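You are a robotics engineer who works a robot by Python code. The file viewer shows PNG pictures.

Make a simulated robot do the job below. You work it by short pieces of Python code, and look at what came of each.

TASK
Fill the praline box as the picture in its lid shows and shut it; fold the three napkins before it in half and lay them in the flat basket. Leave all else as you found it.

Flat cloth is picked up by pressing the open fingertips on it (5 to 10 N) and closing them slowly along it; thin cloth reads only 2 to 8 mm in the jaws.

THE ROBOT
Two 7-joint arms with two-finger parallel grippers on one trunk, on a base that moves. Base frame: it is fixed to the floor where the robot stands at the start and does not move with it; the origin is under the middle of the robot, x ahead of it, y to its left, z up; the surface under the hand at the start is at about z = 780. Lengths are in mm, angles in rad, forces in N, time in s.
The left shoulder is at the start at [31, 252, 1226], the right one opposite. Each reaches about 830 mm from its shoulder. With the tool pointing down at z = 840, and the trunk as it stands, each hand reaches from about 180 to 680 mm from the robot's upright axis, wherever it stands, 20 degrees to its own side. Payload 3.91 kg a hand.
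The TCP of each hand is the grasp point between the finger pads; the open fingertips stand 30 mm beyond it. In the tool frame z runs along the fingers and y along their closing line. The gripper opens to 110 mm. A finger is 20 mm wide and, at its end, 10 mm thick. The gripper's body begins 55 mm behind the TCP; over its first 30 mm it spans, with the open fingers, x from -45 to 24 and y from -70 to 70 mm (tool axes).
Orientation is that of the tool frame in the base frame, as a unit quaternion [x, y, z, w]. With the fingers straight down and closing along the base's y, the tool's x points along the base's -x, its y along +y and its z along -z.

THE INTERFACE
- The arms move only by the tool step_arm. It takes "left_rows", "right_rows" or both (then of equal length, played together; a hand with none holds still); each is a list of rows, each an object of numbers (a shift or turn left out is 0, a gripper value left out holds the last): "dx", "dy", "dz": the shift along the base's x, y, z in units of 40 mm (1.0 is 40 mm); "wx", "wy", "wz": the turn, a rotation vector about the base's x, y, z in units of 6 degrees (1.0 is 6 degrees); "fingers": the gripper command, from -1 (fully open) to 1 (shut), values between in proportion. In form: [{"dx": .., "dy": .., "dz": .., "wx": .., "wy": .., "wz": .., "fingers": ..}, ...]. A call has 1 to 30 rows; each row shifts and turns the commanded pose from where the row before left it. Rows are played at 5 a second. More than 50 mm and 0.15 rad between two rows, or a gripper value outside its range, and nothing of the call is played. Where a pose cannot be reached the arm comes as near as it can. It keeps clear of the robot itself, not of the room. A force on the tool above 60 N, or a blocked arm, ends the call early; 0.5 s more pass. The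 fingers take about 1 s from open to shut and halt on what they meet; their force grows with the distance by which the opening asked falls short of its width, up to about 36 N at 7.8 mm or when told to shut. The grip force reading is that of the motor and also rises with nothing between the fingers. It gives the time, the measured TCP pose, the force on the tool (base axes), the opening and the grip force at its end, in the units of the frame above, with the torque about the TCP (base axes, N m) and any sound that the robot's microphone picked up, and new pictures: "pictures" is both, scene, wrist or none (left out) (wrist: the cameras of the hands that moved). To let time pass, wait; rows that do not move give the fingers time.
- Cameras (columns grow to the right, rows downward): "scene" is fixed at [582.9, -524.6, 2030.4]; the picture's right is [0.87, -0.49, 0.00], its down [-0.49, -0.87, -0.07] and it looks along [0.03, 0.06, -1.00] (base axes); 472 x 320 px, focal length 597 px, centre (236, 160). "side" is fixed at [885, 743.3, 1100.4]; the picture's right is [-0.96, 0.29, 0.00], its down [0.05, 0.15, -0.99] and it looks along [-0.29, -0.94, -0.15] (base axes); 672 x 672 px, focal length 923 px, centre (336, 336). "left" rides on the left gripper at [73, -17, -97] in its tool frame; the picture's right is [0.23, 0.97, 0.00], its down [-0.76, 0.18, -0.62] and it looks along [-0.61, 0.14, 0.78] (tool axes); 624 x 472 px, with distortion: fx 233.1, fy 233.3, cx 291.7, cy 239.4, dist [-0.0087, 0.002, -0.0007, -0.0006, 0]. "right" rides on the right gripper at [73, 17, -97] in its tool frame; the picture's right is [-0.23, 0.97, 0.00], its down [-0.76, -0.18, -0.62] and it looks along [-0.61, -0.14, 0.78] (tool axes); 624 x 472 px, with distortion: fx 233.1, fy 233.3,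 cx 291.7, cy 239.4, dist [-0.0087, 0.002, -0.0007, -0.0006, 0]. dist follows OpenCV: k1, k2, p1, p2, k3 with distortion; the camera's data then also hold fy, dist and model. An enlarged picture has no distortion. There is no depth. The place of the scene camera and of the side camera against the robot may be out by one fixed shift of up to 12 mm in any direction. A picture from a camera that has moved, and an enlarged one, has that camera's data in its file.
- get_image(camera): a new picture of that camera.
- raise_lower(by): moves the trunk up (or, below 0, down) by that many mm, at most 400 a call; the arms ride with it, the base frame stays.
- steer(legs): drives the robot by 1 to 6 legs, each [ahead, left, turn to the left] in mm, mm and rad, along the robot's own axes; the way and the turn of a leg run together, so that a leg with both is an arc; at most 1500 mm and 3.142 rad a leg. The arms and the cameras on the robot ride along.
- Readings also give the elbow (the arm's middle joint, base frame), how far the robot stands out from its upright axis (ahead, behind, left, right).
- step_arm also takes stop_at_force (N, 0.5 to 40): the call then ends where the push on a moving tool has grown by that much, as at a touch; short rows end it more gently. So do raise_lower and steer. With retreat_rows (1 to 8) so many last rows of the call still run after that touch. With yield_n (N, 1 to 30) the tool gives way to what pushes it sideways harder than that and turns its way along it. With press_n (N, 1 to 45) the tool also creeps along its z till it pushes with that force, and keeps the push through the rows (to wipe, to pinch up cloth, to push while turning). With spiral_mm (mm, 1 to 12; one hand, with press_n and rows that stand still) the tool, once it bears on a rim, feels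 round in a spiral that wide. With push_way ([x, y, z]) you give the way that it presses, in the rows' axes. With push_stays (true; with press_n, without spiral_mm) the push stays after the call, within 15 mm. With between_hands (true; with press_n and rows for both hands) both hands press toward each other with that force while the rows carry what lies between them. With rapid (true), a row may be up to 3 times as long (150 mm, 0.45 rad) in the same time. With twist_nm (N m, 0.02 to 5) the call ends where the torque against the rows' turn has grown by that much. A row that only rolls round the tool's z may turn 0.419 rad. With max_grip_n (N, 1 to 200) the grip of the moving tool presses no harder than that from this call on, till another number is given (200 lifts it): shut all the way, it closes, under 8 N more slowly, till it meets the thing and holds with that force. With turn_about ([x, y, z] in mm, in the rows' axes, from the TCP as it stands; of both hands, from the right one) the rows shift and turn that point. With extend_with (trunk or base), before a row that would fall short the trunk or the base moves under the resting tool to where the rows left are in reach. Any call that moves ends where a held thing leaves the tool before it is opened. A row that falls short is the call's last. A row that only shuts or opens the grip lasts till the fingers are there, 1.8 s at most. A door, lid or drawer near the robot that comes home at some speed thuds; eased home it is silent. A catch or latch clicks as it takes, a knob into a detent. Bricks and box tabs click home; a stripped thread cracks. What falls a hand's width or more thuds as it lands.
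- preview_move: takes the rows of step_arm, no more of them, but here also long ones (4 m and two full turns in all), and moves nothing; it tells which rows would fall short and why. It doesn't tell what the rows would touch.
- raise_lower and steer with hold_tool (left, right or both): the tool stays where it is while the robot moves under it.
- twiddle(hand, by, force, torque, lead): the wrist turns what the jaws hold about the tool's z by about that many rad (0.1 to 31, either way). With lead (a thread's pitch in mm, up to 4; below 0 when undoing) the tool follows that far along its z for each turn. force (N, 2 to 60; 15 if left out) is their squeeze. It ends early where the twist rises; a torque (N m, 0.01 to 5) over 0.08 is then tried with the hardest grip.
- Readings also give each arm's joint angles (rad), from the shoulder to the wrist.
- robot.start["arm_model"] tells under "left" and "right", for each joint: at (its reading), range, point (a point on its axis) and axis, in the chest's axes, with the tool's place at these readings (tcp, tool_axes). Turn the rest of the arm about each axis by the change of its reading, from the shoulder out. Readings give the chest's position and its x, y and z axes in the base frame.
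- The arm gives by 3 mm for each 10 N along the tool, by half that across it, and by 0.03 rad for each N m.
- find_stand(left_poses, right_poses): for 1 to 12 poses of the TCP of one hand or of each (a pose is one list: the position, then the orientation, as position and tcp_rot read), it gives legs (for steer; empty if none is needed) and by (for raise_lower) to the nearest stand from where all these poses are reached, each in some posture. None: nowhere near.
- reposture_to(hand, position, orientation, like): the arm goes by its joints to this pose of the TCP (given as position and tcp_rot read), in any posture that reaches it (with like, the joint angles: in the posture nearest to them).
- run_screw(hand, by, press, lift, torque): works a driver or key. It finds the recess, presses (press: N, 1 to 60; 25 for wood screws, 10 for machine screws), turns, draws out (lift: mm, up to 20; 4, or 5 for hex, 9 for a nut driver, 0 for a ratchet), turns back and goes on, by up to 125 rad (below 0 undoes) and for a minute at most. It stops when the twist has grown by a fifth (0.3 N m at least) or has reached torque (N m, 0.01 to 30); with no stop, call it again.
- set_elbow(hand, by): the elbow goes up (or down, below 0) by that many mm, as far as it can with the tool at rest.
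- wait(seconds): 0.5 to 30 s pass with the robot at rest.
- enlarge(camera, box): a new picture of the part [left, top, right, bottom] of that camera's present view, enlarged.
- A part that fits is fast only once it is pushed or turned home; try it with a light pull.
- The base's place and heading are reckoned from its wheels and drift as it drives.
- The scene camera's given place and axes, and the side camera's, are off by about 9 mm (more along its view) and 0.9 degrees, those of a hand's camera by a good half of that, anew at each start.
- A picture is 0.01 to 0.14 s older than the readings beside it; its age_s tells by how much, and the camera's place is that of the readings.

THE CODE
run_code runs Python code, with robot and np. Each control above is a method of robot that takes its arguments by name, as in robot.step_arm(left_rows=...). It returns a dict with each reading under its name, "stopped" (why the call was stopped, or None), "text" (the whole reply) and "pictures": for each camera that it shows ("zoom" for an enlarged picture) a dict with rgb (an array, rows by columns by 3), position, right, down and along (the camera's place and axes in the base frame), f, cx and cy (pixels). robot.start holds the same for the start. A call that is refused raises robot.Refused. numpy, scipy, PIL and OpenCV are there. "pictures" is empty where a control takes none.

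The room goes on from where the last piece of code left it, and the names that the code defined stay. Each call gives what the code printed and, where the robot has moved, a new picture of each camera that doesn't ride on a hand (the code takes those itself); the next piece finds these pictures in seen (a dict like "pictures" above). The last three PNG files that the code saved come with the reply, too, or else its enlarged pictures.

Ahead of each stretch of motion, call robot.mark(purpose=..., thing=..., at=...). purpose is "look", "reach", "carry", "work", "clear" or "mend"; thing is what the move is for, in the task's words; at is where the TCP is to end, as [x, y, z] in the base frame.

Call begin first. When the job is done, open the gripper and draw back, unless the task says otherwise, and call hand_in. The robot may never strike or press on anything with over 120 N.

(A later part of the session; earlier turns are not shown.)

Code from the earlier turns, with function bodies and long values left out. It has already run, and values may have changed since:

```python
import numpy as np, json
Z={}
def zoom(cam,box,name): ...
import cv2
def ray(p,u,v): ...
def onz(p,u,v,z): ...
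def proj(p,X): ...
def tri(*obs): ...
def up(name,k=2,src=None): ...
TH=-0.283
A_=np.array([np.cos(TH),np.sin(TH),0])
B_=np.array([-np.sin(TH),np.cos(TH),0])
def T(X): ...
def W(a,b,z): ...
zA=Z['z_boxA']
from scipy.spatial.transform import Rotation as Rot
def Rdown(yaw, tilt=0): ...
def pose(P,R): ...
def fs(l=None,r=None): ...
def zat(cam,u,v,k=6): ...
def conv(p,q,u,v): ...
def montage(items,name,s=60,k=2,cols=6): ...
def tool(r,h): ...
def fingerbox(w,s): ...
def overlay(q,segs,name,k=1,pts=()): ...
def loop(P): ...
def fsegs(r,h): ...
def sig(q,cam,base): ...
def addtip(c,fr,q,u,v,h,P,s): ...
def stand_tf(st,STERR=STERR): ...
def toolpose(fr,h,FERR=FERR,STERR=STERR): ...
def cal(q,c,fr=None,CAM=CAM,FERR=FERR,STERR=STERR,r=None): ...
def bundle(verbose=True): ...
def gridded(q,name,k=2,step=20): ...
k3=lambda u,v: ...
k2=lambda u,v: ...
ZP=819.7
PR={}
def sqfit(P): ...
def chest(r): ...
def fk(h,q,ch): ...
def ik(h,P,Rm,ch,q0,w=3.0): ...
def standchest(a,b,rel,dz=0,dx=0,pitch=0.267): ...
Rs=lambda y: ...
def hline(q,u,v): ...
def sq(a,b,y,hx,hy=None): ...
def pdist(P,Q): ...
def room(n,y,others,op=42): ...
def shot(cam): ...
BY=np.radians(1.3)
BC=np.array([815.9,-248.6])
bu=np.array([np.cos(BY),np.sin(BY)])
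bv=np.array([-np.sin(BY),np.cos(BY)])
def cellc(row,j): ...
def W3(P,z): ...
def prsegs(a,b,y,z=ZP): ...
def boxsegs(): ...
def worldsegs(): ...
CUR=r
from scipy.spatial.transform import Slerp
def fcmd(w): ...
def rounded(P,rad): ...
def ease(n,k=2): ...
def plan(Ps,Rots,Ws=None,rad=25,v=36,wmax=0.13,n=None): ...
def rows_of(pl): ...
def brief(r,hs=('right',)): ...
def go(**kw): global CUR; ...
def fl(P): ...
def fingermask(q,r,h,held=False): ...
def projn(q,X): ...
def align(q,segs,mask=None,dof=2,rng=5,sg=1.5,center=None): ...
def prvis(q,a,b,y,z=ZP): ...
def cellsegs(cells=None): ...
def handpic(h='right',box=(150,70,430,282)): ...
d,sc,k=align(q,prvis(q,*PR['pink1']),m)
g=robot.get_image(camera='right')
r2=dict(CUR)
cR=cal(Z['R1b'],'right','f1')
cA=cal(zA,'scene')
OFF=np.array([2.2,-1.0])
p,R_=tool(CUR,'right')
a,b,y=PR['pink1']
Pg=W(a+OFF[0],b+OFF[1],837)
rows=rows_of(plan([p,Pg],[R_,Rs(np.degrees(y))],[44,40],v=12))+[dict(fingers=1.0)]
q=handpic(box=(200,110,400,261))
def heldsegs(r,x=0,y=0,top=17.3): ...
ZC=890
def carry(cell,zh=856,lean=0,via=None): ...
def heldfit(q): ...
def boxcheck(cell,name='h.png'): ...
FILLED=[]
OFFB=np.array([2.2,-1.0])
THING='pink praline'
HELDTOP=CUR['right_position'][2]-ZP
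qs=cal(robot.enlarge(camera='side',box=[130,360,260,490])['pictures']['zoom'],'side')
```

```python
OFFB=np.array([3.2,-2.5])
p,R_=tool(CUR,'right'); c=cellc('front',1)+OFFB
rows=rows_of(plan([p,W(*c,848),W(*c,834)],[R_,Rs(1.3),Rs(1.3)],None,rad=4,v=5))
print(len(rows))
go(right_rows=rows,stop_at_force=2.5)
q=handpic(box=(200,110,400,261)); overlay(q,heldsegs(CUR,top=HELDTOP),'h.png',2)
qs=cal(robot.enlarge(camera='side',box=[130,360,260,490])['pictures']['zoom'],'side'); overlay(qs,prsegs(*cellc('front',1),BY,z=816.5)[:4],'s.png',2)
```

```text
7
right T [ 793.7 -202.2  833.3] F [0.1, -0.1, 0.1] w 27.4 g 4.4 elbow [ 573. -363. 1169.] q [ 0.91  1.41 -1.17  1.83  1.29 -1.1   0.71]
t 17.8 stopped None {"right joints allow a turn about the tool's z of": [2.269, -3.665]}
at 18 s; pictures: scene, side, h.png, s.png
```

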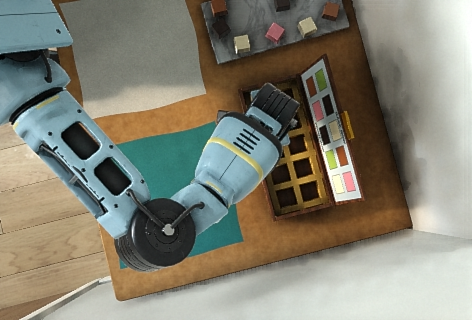

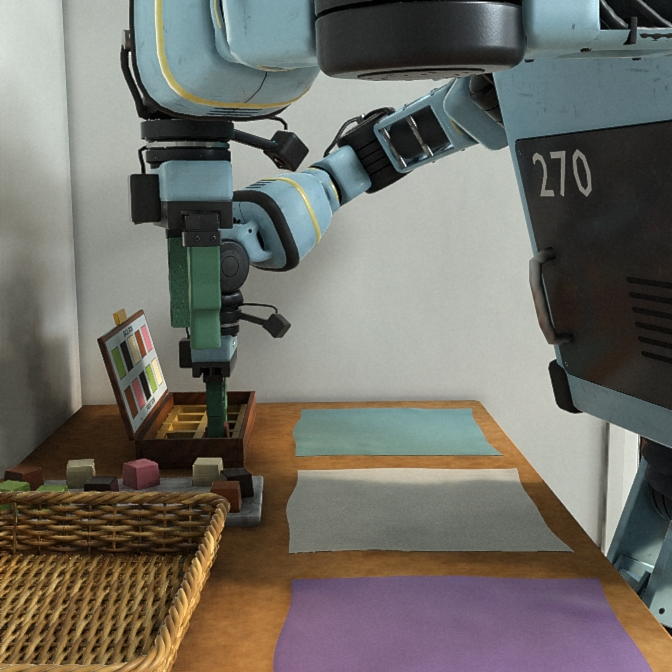

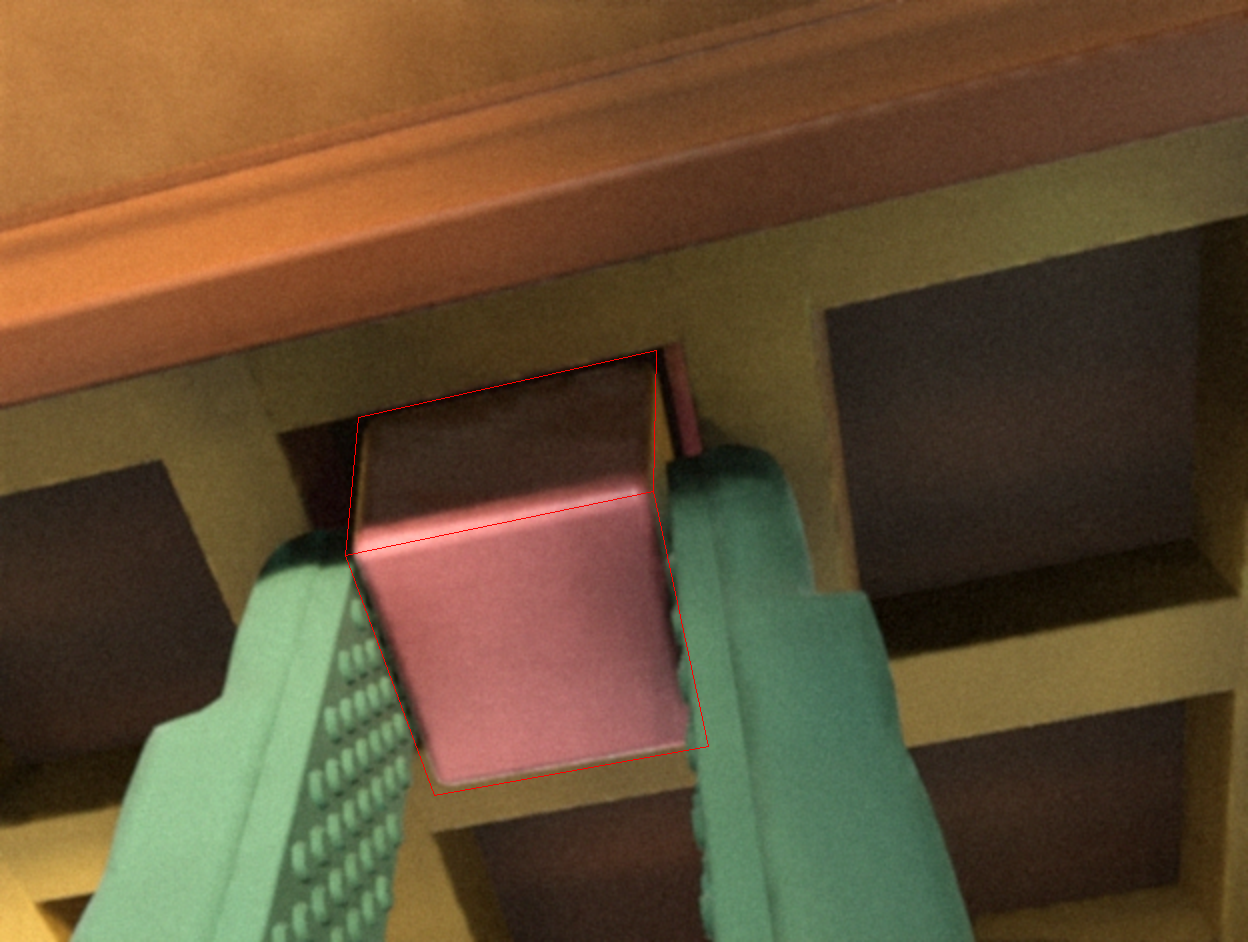

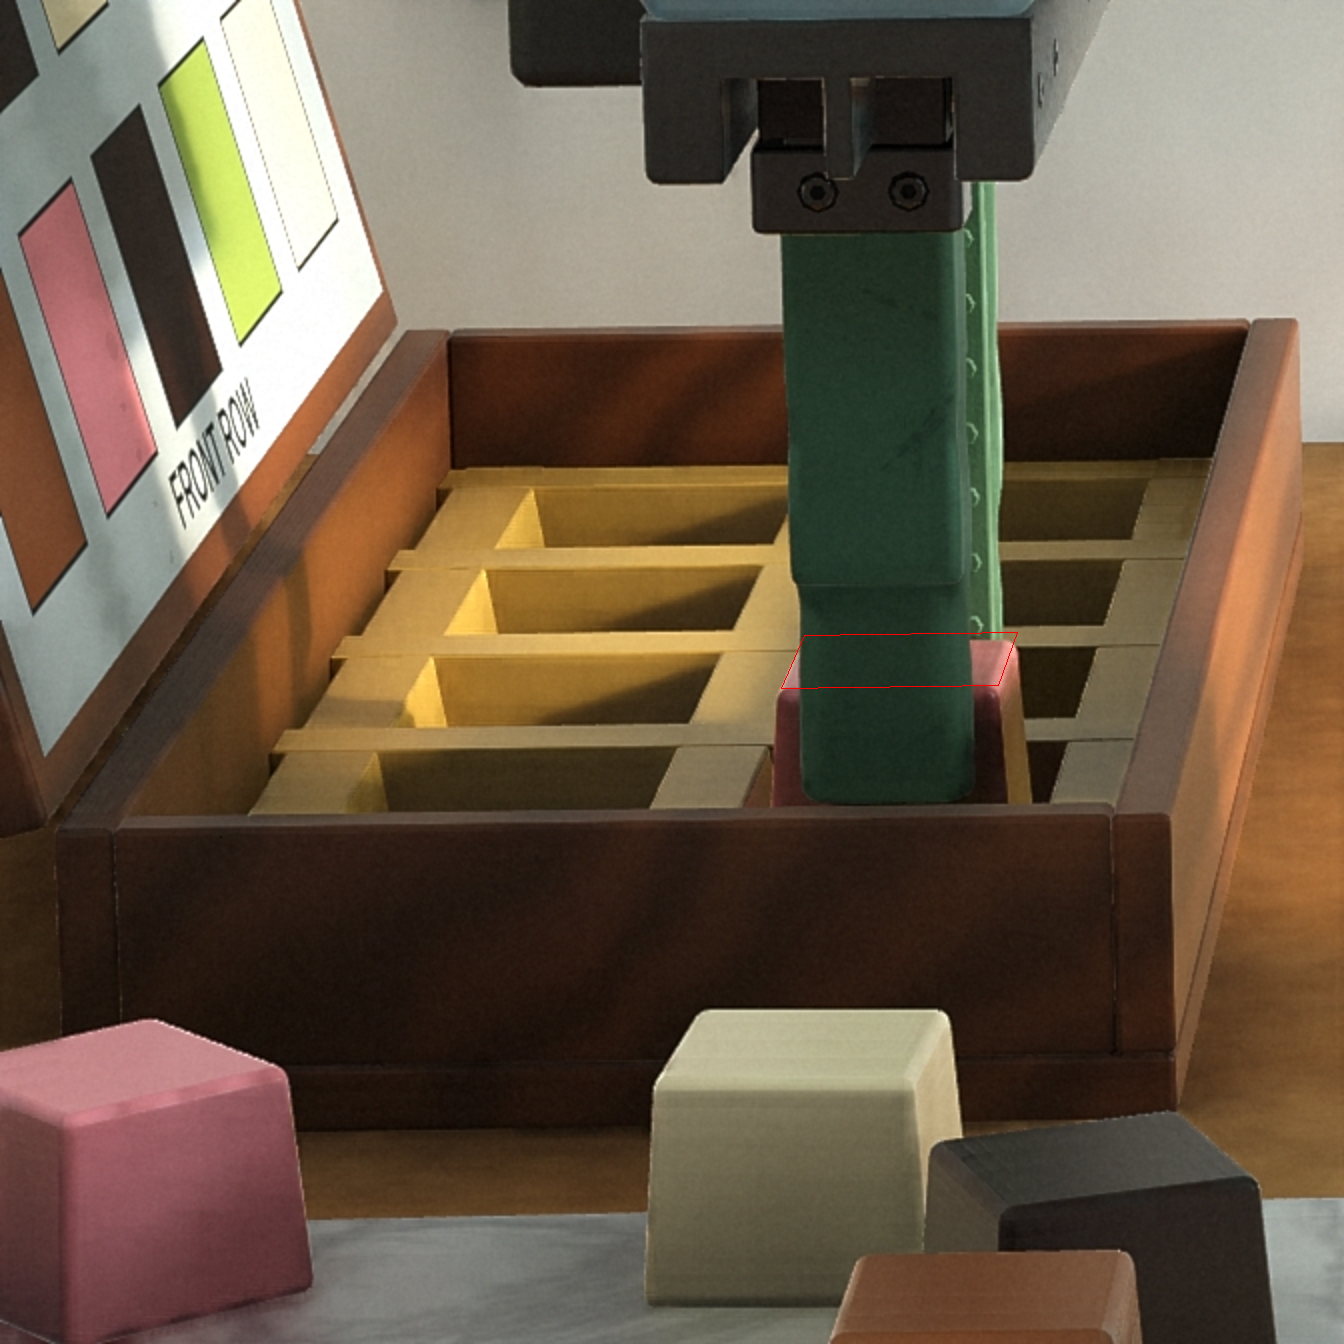

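```python
def boxpts(x,y,z,st=8):
    g=[np.linspace(a,b,max(2,int(abs(b-a)/st)+1)) for a,b in(x,y,z)]
    P=np.array(np.meshgrid(*g)).reshape(3,-1).T
    return P[(np.isin(P[:,0],x))|(np.isin(P[:,1],y))|(np.isin(P[:,2],z))]
def cylpts(r,z0,z1): return np.array([[r*np.cos(t),r*np.sin(t),z] for t in np.linspace(0,2*np.pi,24,endpoint=False) for z in np.linspace(z0,z1,8)])
def handpts(w,h='right',held=False):
    s=1 if h=='right' else -1; yb=max(62,w/2+16)
    parts={'tips':np.vstack([boxpts((-10,10),(k*w/2,k*(w/2+10)),(5,30),5) for k in(1,-1)]),
     'fing':np.vstack([boxpts((-11,11),(k*w/2,k*(w/2+15)),(-55,5)) for k in(1,-1)]),
     'body':np.vstack([boxpts((-24,24),(-yb,yb),(-107,-55)),boxpts((-45,-24),(-20,20),(-97,-57))]),
     'wrist':np.vstack([cylpts(38,-107,-140),cylpts(52,-142,-240)]),
     'cam':boxpts((60,105),(s*17-20,s*17+20),(-128,-85))}
    if held: parts['held']=boxpts((-15,15),(-15,15),(18,43.7),6)
    return parts
def sdbox(P,c,Rm,hs):
    d=np.abs((P-c)@Rm)-hs; return np.linalg.norm(np.maximum(d,0),axis=1)+np.minimum(d.max(1),0)
U3=bu[0]*A_+bu[1]*B_; V3=bv[0]*A_+bv[1]*B_; Z3=np.array([0,0,1.])
HINGE=W(*(BC+bu*63.8),820.3)
def lidbox(ang):
    e=-U3*np.cos(ang)+Z3*np.sin(ang); n=U3*np.sin(ang)+Z3*np.cos(ang); Rm=np.array([e,V3,n]).T
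    return [(HINGE+e*64.3+n*3,Rm,np.array([64.3,138,3])),(HINGE+e*136.5+n*3,Rm,np.array([8,25,2.6]))]
LID=[np.radians(105.3)]
def clearance(pl,w,h='right',held=False,off=None,skip=()):
    off=OFFB if off is None else off
    parts=handpts(w,h,held); out={}
    Rb=np.array([U3,V3,Z3]).T
    obs={'lid':lidbox(LID[0]),'rim':[(W(*(BC+bu*x+bv*y),801.7),Rb,np.array(hs)) for x,y,hs in((61,0,(3,138,18.3)),(-61,0,(3,138,18.3)),(0,135,(64,3,18.3)),(0,-135,(64,3,18.3)))],
     'wall':[(W(1133,0,1000),np.array([A_,B_,Z3]).T,np.array([100,2000,2000]))],'basket':[(W(868,320,807),np.array([A_,B_,Z3]).T,np.array([145,165,26]))],
     'pral':[(W(v[0],v[1],807),Rot.from_rotvec([0,0,TH+v[2]]).as_matrix(),np.array([14.2,14.2,12.8])) for n,v in PR.items() if n not in skip]+[(W(*cellc(*c),803.5),Rb,np.array([14.2,14.2,12.8])) for c in FILLED]}
    dense=[]
    for (p0,r0,_),(p1,r1,_) in zip(pl[:-1],pl[1:]):
        for t in(0,.33,.66): dense.append((p0+(p1-p0)*t,Rot.from_rotvec((r1*r0.inv()).as_rotvec()*t)*r0))
    dense.append(pl[-1][:2])
    for p,R_ in dense:
        for pn,Pp in parts.items():
            X=p-W(off[0],off[1],0)+R_.apply(Pp)
            for on,bs in obs.items():
                if not bs: continue
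                dmin=min(sdbox(X,*b).min() for b in bs)
                if dmin<out.get(on,(999,))[0]: out[on]=(round(float(dmin),1),pn)
    return out
WOP=38
def plan_next(n,yaw,via=None,lean=0,zh=864):
    p,R_=tool(CUR,'right'); t=T(p); a,b,_=PR[n]; Rg=Rdown(TH+np.radians(yaw),np.radians(lean)); tip=W(a+OFF[0],b+OFF[1],zh-30); Pg=tip-Rg.apply([0,0,30])
    via=via or []; k=len(via); sl=Slerp([0,1],Rot.concatenate([R_,Rg])); zc=878
    Ps=[p,W(t[0],t[1],zc)]+[W(*v_,zc) for v_ in via]+[Pg+[0,0,zc-zh-4],Pg]
    return plan(Ps,[R_,R_]+[sl((i+1)/(k+1)) for i in range(k)]+[Rg,Rg],None,rad=[16]+[60]*k+[30],v=40)
def pralcheck(n,name='h.png'):
    q=handpic(); m=fingermask(q,CUR,'right')
    d,sc,k=align(q,prvis(q,*PR[n]),m,rng=6); d4,sc4,k=align(q,prvis(q,*PR[n]),m,dof=4,rng=6)
    print(n,'shift',T([*d,0])[:2],round(sc,3),k,'| 4dof',T(d4[:3]),round(d4[3],1),round(sc4,3))
    overlay(q,[(a_+[*d,0],b_+[*d,0]) for a_,b_ in prvis(q,*PR[n])]+fsegs(CUR,'right'),name,2)
    return T([*d,0])[:2]
def release_and_next(done,cell,n,yaw,thing,**kw):
    global THING
    if done in PR: del PR[done]
    if cell not in FILLED: FILLED.append(cell)
    pl=plan_next(n,yaw,**kw); cl_=clearance(pl,WOP); print(cl_); rows=rows_of(pl)
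    assert min(v[0] for v in cl_.values())>2 and cl_['lid'][0]>8 and cl_['wall'][0]>8
    pv=robot.preview_move(right_rows=rows)['text']; assert 'every row' in pv,pv
    robot.mark(purpose='clear',thing=THING,at=fl(tool(CUR,'right')[0]))
    go(right_rows=[dict(fingers=fcmd(WOP))])
    assert CUR['right_gripper_width']>33
    THING=thing; robot.mark(purpose='reach',thing=thing,at=fl(pl[-1][0]-[0,0,27]))
    go(right_rows=rows)
    return pralcheck(n)
dd=release_and_next('pink1',('front',1),'pink2',-47,'pink praline')
Z['b']=robot.enlarge(camera='scene',box=[225,70,375,225])['pictures']['zoom']; overlay(cal(Z['b'],'scene'),boxsegs(),'b.png',3)
```

```text
{'lid': (35.4, 'body'), 'rim': (23.8, 'tips'), 'wall': (121.4, 'body'), 'basket': (132.8, 'cam'), 'pral': (4.5, 'tips')}
right T [ 793.8 -202.3  833.2] F [0.1, 0.0, 0.3] w 38.3 g 0.1 elbow [ 573. -363. 1169.] q [ 0.91  1.41 -1.17  1.83  1.29 -1.1   0.71]
t 18.4 stopped None {'left_mean force': [0.15, 0.05, 0.2], 'right_mean force': [0.1, 0.0, 0.25], "right joints allow a turn about the tool's z of": [2.269, -3.665]}
right T [853.6 -13.3 864.9] F [0.1, 0.0, 0.4] w 38.3 g 0.0 elbow [ 669. -257. 1095.] q [ 1.15  0.93 -1.15  1.72  1.16 -1.48  1.83]
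t 21.0 stopped None {"right joints allow a turn about the tool's z of": [1.222, -4.887]}
pink2 shift [ 2.51 -1.34] 0.184 104 | 4dof [ 2.34 -0.9   1.28] -0.6 0.187
at 21 s; pictures: scene, side, h.png, b.png
```

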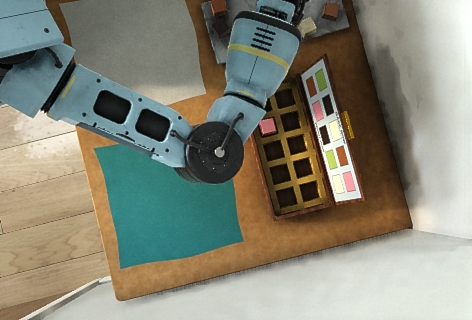

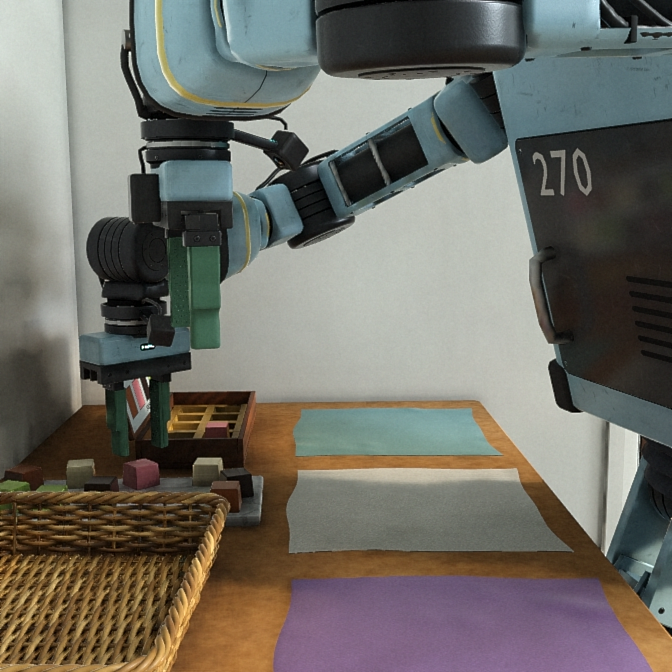

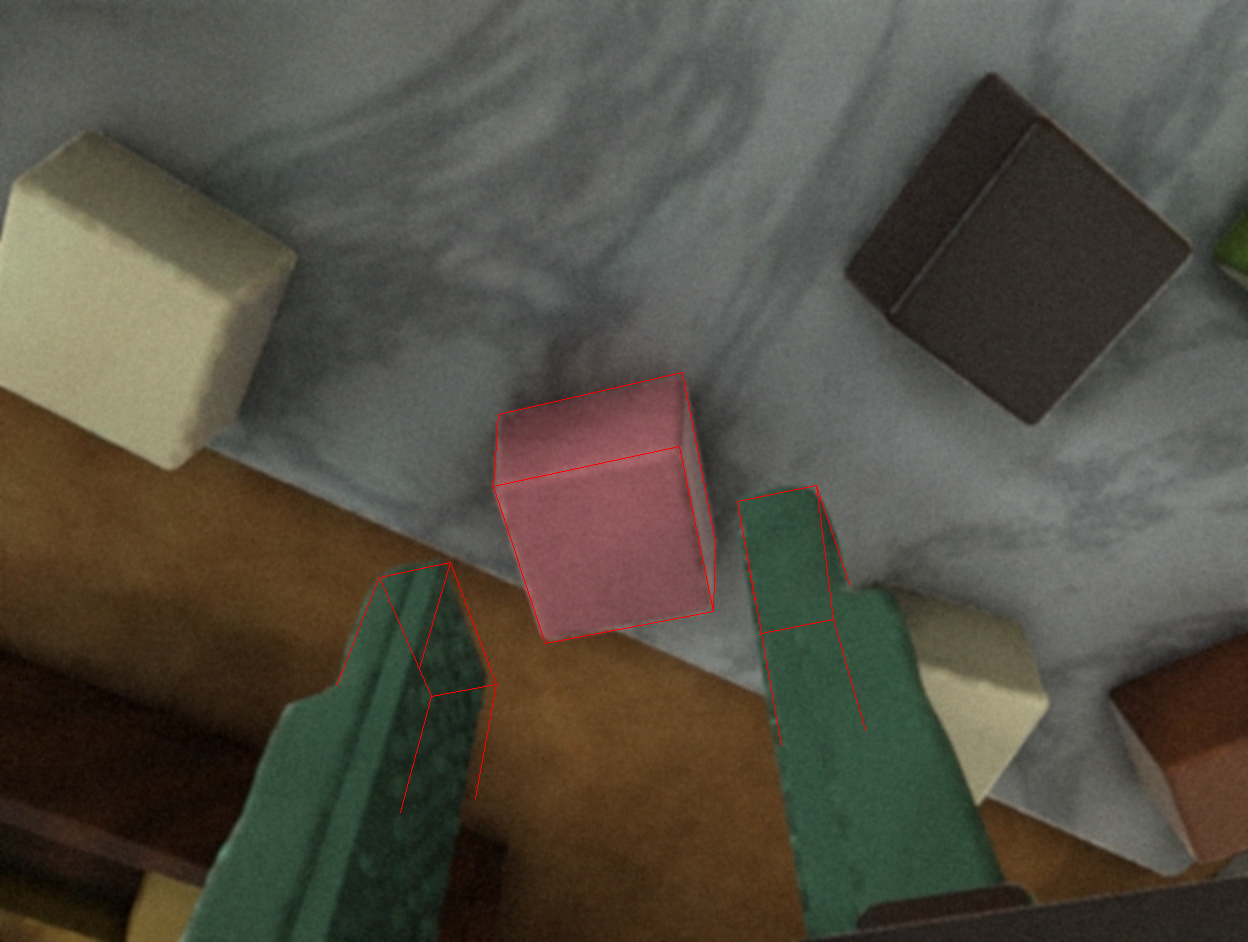

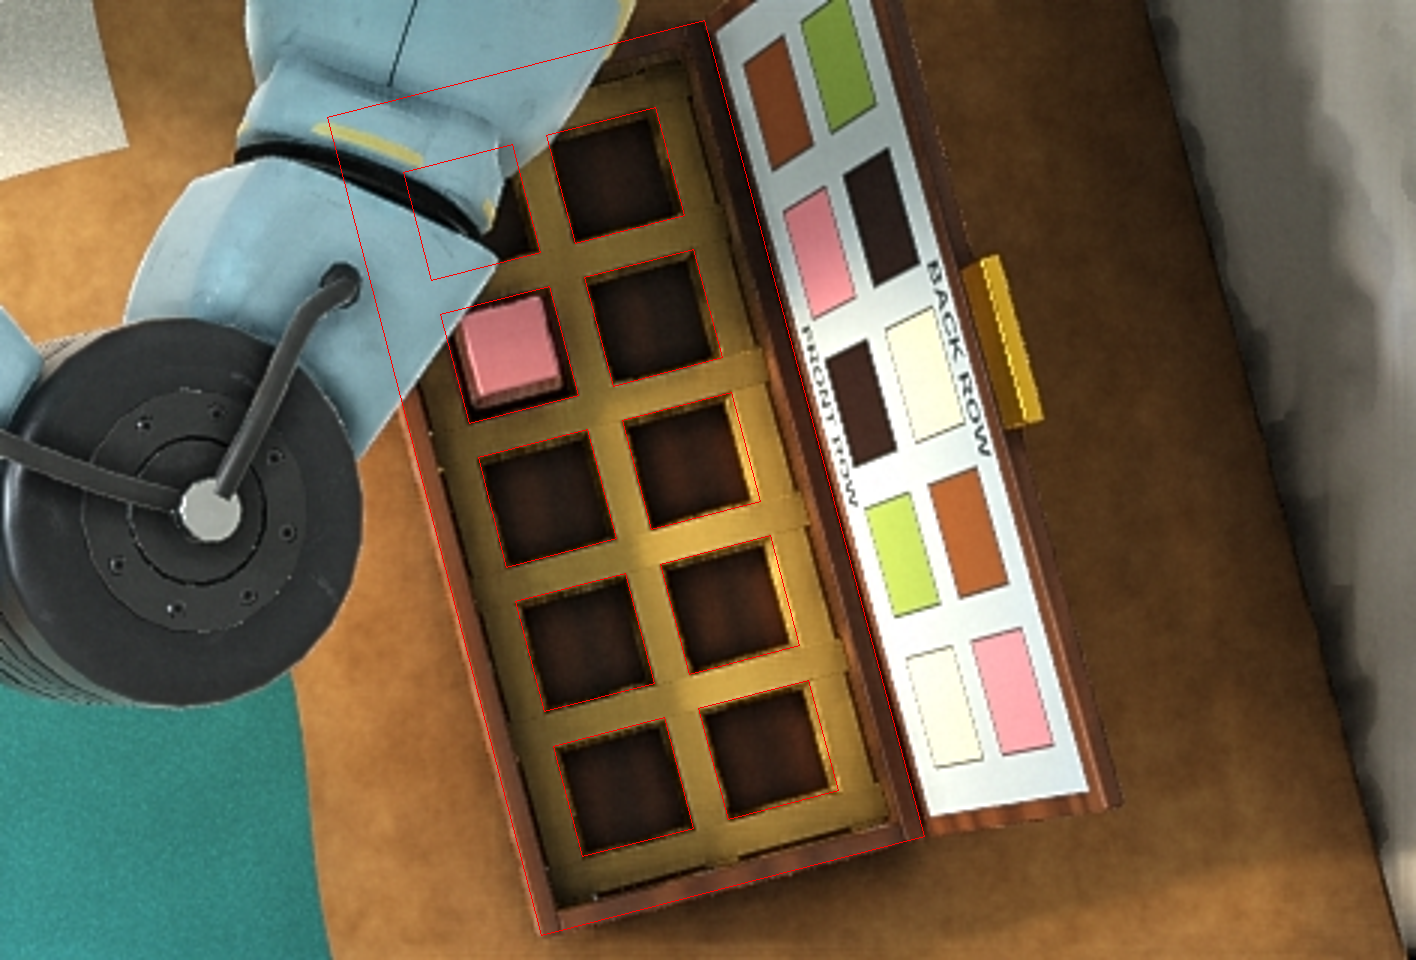

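```python
def grasp(n,yaw,dd,lean=0):
    global HELDTOP,OFF
    OFF=np.array(dd); p,R_=tool(CUR,'right'); a,b,_=PR[n]; Rg=Rdown(TH+np.radians(yaw),np.radians(lean))
    Pg=W(a+dd[0],b+dd[1],807.2)-Rg.apply([0,0,30])
    pl=plan([p,Pg+[0,0,15],Pg],[R_,Rg,Rg],None,rad=4,v=12); cl_=clearance(pl,WOP,off=OFF); print(cl_)
    assert cl_['pral'][0]>2 and cl_['wall'][0]>5
    go(right_rows=rows_of(pl)+[dict(fingers=1.0)],max_grip_n=5)
    HELDTOP=CUR['right_position'][2]-ZP
    assert 26<CUR['right_gripper_width']<30.5
def carry(n,cell,via=None,rotfrac=None,zh=856):
    p,R_=tool(CUR,'right'); c=cellc(*cell)+OFFB; Rg=Rs(np.degrees(BY)); t=T(p); via=via or []
    Ps=[p,W(t[0],t[1],ZC)]+[W(*v_,ZC) for v_ in via]+[W(*c,ZC),W(*c,zh)]
    k=len(via); sl=Slerp([0,1],Rot.concatenate([R_,Rg])); rotfrac=rotfrac or [(i+1)/(k+1) for i in range(k)]
    pl=plan(Ps,[R_,R_]+[sl(f) for f in rotfrac]+[Rg,Rg],None,rad=[16]+[60]*k+[18],v=38); rows=rows_of(pl)
    cl_=clearance(pl,28,held=True,skip=(n,)); print(len(rows),cl_)
    assert min(v[0] for v in cl_.values())>2 and cl_['lid'][0]>8
    pv=robot.preview_move(right_rows=rows)['text']; assert 'every row' in pv,pv
    robot.mark(purpose='carry',thing=THING,at=fl(W(*c,833.5)))
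    go(right_rows=rows)
    assert 26<CUR['right_gripper_width']<30.5
    res=boxcheck(cell)
    qs=cal(robot.enlarge(camera='side',box=[130,360,260,490])['pictures']['zoom'],'side'); overlay(qs,fsegs(CUR,'right')+heldsegs(CUR,top=HELDTOP),'s.png',1)
    return res
grasp('pink2',-47,dd)
res=carry('pink2',('back',4),via=[(828,-110)],rotfrac=[0.9])
```

```text
{'lid': (56.8, 'body'), 'rim': (66.8, 'fing'), 'wall': (120.0, 'body'), 'basket': (111.1, 'cam'), 'pral': (4.8, 'tips')}
right T [853.8 -15.2 836.5] F [0.4, -0.1, 0.2] w 27.4 g 5.0 elbow [ 666. -253. 1084.] q [ 1.11  0.91 -1.17  1.67  1.13 -1.43  1.81]
t 23.2 stopped None {"right joints allow a turn about the tool's z of": [1.222, -4.887]}
17 {'lid': (18.8, 'body'), 'rim': (11.2, 'tips'), 'wall': (120.7, 'body'), 'basket': (110.1, 'cam'), 'pral': (20.5, 'fing')}
right T [ 845.3 -349.2  856.4] F [0.2, 0.2, 0.3] w 27.4 g 5.1 elbow [ 568. -367. 1181.] q [ 0.92  1.45 -1.1   1.36  1.57 -1.12  0.16]
t 27.1 stopped None {"right joints allow a turn about the tool's z of": [2.793, -3.142]}
cells shift [ 4.94 -5.19] 0.347 257 | 4dof [ 5.26 -4.88 -1.11] 0.0 0.356 | held [-0.33  0.48] 0.458
at 27 s; pictures: scene, side, h.png, s.png
```

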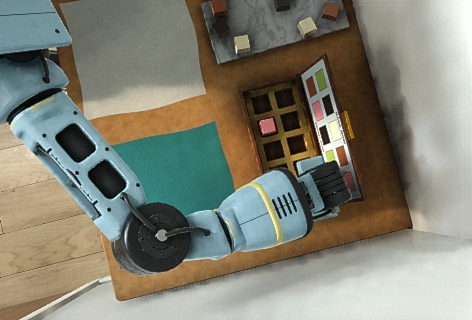

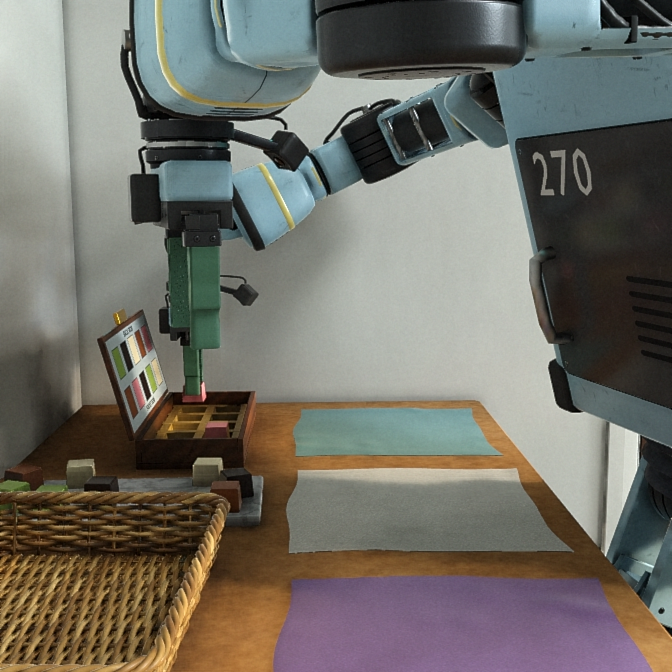

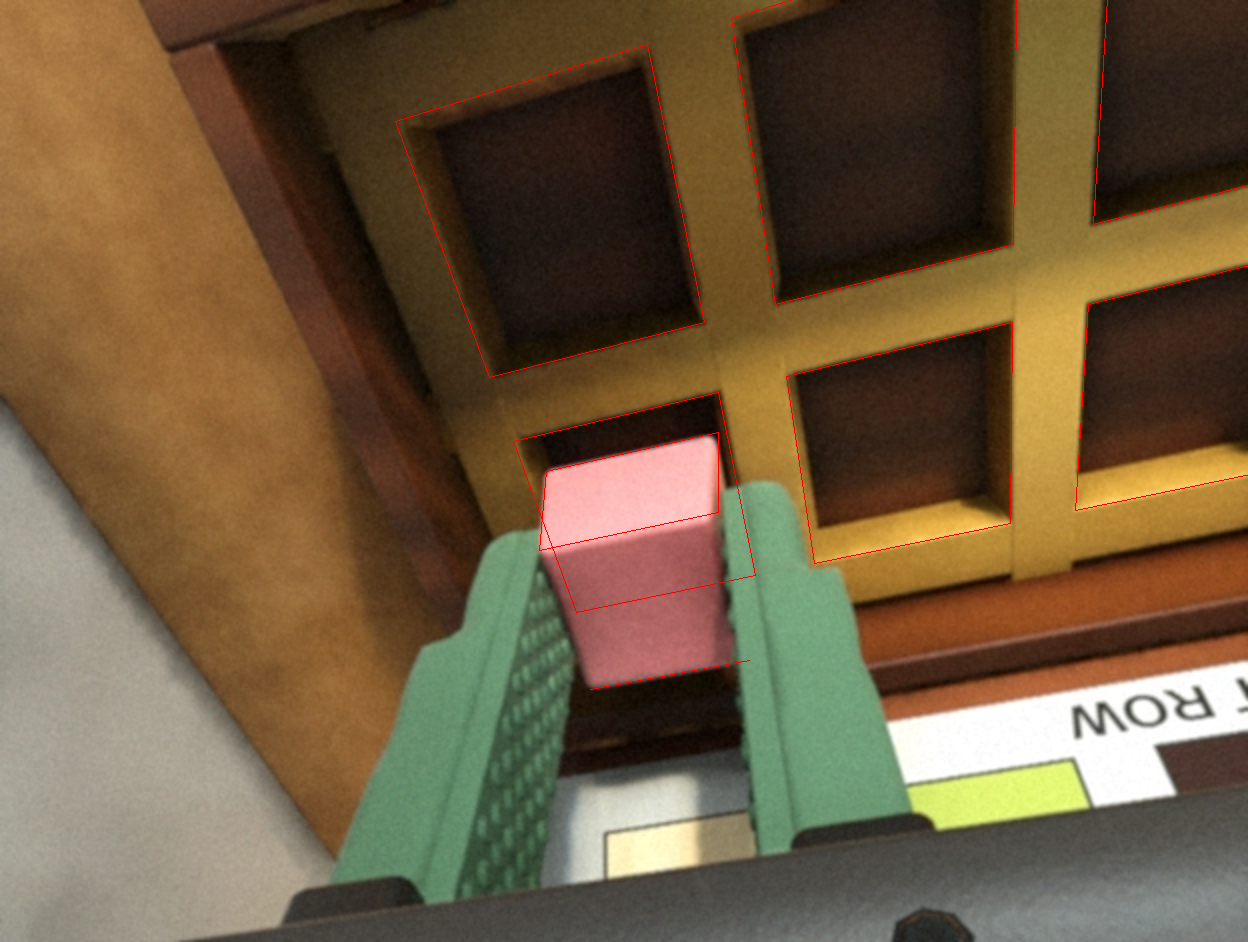

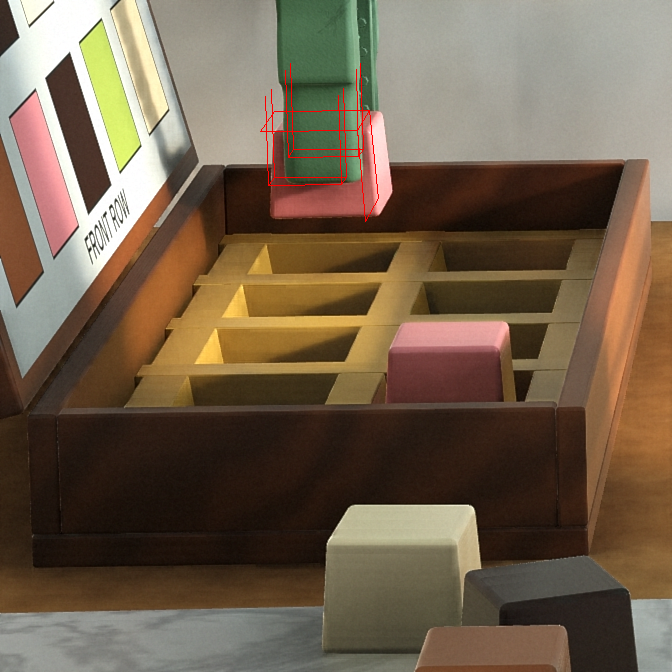

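```python
def offb(cell): return np.array([3.2,-2.5])+(cell[1]-1)/3*np.array([1.4,-2.5])+(np.array([0.2,0]) if cell[0]=='back' else 0)
def lower(cell,off):
    global OFFB
    OFFB=np.array(off); p,R_=tool(CUR,'right'); c=cellc(*cell)+OFFB; z=max(833.0,789.8+HELDTOP+25.7)
    rows=rows_of(plan([p,W(*c,848),W(*c,z)],[R_,Rs(1.3),Rs(1.3)],None,rad=4,v=5))
    go(right_rows=rows,stop_at_force=2.5)
    assert CUR['right_position'][2]<z+2 and np.abs(CUR['right_contact_force']).max()<4
def boxpic(name='b.png'):
    q=cal(robot.enlarge(camera='scene',box=[225,70,375,225])['pictures']['zoom'],'scene'); overlay(q,loop(W3(sq(*BC,BY,64,138),820)),name,2)
_al=align
def align(q,segs,mask=None,dof=2,rng=7,**k): return _al(q,segs,mask,dof,rng,**k)
lower(('back',4),(4.7,-5.2))
OFF=np.array([2.2,-1.2])
dd=release_and_next('pink2',('back',4),'white1',-2,'white praline')
boxpic()
```

```text
right T [ 847.7 -351.7  832.4] F [0.1, 0.3, 0.0] w 27.4 g 5.2 elbow [ 578. -360. 1171.] q [ 0.98  1.41 -1.21  1.29  1.58 -1.07  0.11]
t 29.1 stopped None {"right joints allow a turn about the tool's z of": [2.793, -2.967]}
{'lid': (12.2, 'body'), 'rim': (4.5, 'tips'), 'wall': (137.9, 'wrist'), 'basket': (138.1, 'body'), 'pral': (4.5, 'tips')}
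right T [ 847.7 -351.8  832.4] F [0.1, 0.3, 0.2] w 38.3 g 0.0 elbow [ 578. -360. 1171.] q [ 0.98  1.41 -1.21  1.29  1.58 -1.07  0.11]
t 29.7 stopped None {'left_mean force': [0.24, 0.16, 0.11], 'right_mean force': [0.09, 0.31, 0.07], "right joints allow a turn about the tool's z of": [2.793, -2.967]}
right T [780.1 -21.2 864. ] F [0.1, 0.0, 0.6] w 38.3 g 0.0 elbow [ 644. -293. 1106.] q [ 1.09  1.06 -1.21  2.01  1.13 -1.44  1.23]
t 32.6 stopped None {"right joints allow a turn about the tool's z of": [2.269, -4.189]}
white1 shift [ 2.82 -2.08] 0.198 88 | 4dof [ 2.67 -2.    0.37] 0.4 0.198
at 33 s; pictures: scene, side, h.png, b.png
```

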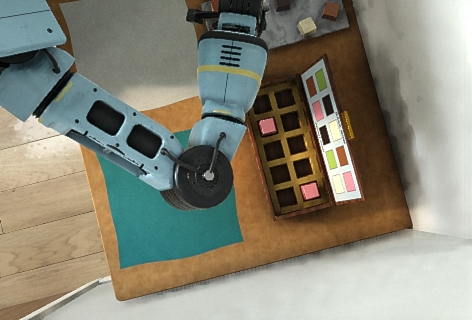

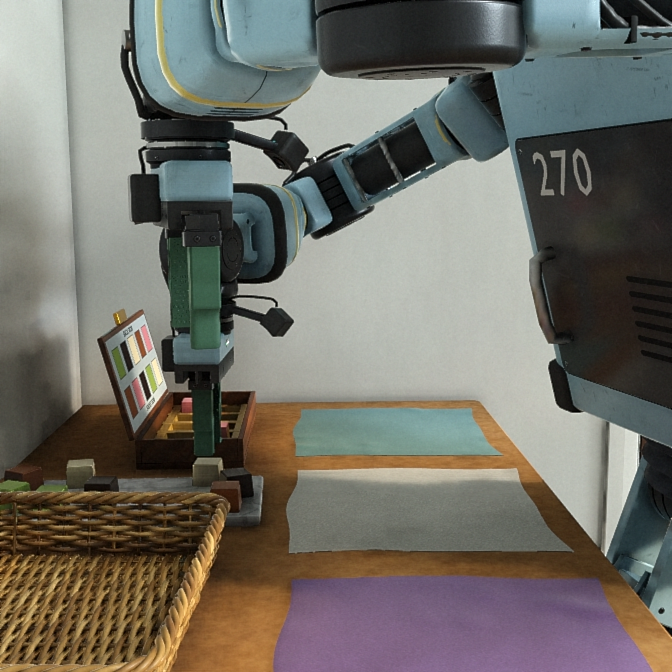

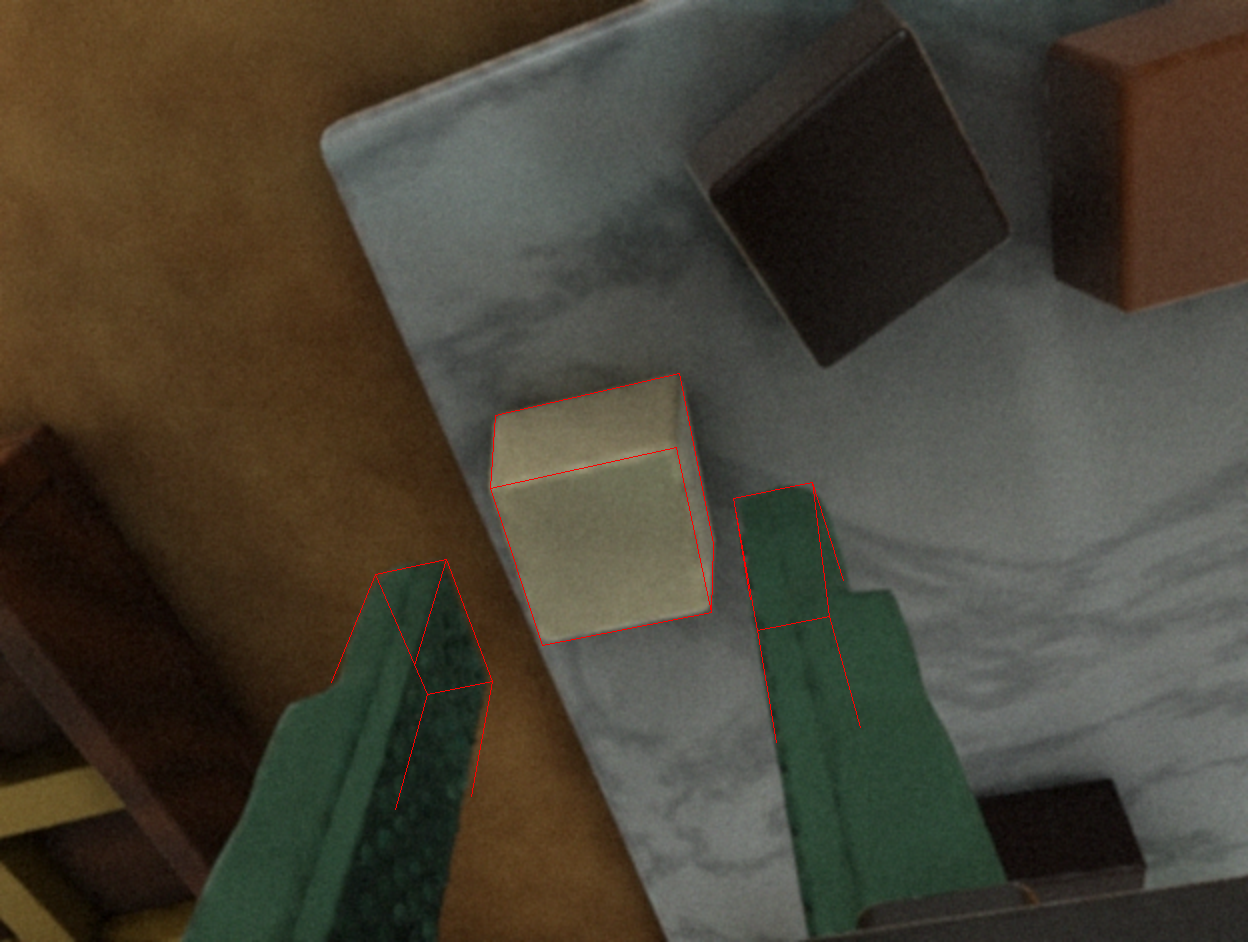

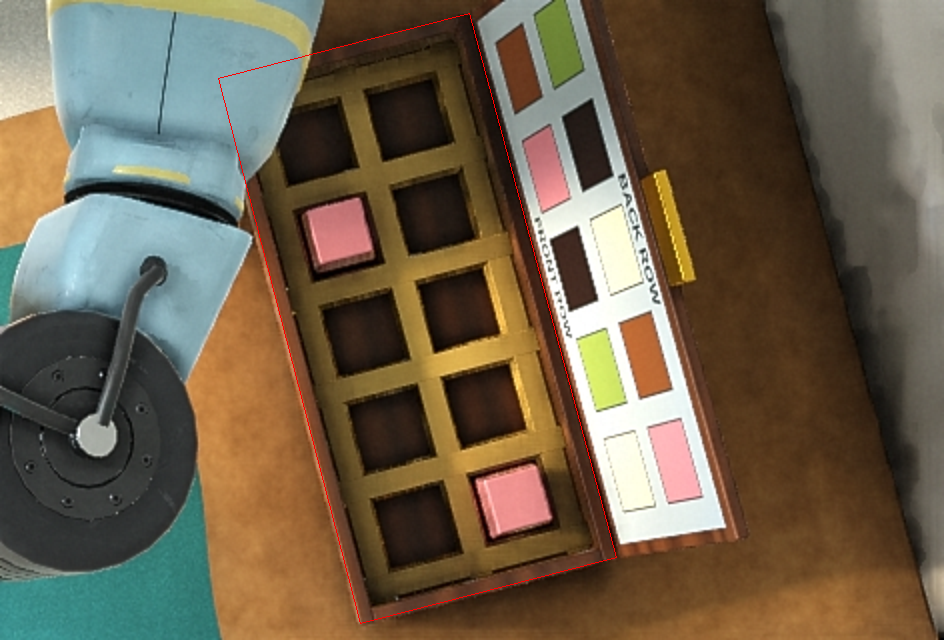

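```python
def put(n,yaw,dd,cell,via=None,rotfrac=None,lean=0):
    global OFFB
    grasp(n,yaw,dd,lean); OFFB=offb(cell)
    s,hd,d4=carry(n,cell,via,rotfrac)
    est=(s+T(d4[:3])[:2])/2-np.array([0.4,0])-hd*0.6
    print('use',est,'expected',OFFB)
    assert np.abs(est-OFFB).max()<2.5 and np.abs(hd).max()<2.5
    lower(cell,est)
put('white1',-2,dd,('front',4))
OFF=np.array([2.4,-1.3])
dd=release_and_next('white1',('front',4),'dark2',-66,'dark praline')
boxpic()
```

```text
{'lid': (96.3, 'body'), 'rim': (58.3, 'fing'), 'wall': (202.7, 'wrist'), 'basket': (126.7, 'body'), 'pral': (4.8, 'tips')}
right T [781.3 -22.  836.9] F [0.4, 0.4, 0.6] w 27.7 g 5.4 elbow [ 641. -288. 1096.] q [ 1.05  1.04 -1.23  1.96  1.08 -1.39  1.21]
t 34.6 stopped None {"right joints allow a turn about the tool's z of": [2.443, -4.363]}
13 {'lid': (66.4, 'body'), 'rim': (11.2, 'tips'), 'wall': (187.5, 'wrist'), 'basket': (124.1, 'body'), 'pral': (9.5, 'tips')}
right T [ 798.3 -352.9  855.8] F [-0.1, 0.0, 0.5] w 27.7 g 4.1 elbow [ 541. -381. 1214.] q [ 0.91  1.59 -1.23  1.54  1.62 -0.99  0.2 ]
t 37.6 stopped None {"right joints allow a turn about the tool's z of": [2.793, -3.142]}
cells shift [ 4.36 -5.27] 0.39 223 | 4dof [ 4.73 -5.   -0.68] 0.05 0.392 | held [-0.78  0.34] 0.496
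use [ 4.61 -5.34] expected [ 4.6 -5. ]
right T [ 797.8 -352.7  833.3] F [0.2, 0.1, 0.3] w 27.7 g 4.3 elbow [ 547. -378. 1203.] q [ 0.88  1.55 -1.24  1.5   1.6  -0.94  0.2 ]
t 39.5 stopped None {"right joints allow a turn about the tool's z of": [2.793, -3.142]}
{'lid': (61.0, 'body'), 'rim': (4.7, 'tips'), 'wall': (188.6, 'wrist'), 'basket': (107.8, 'tips'), 'pral': (4.4, 'tips')}
right T [ 797.9 -352.7  833.2] F [0.2, 0.1, 0.5] w 37.6 g 0.1 elbow [ 547. -378. 1203.] q [ 0.88  1.55 -1.24  1.5   1.6  -0.94  0.2 ]
t 40.0 stopped None {'left_mean force': [0.16, 0.08, -0.11], 'right_mean force': [0.17, 0.12, 0.4], "right joints allow a turn about the tool's z of": [2.793, -3.142]}
right T [745.8  21.  863.9] F [0.2, 0.1, 0.7] w 37.6 g 0.1 elbow [ 651. -271. 1084.] q [ 1.05  0.96 -1.2   2.09  1.06 -1.52  2.48]
t 43.1 stopped None {"right joints allow a turn about the tool's z of": [0.524, -5.585]}
dark2 shift [ 1.71 -0.3 ] 0.245 104 | 4dof [ 2.   -1.65 -2.26] -2.1 0.278
at 43 s; pictures: scene, side, s.png, h.png, b.png
```

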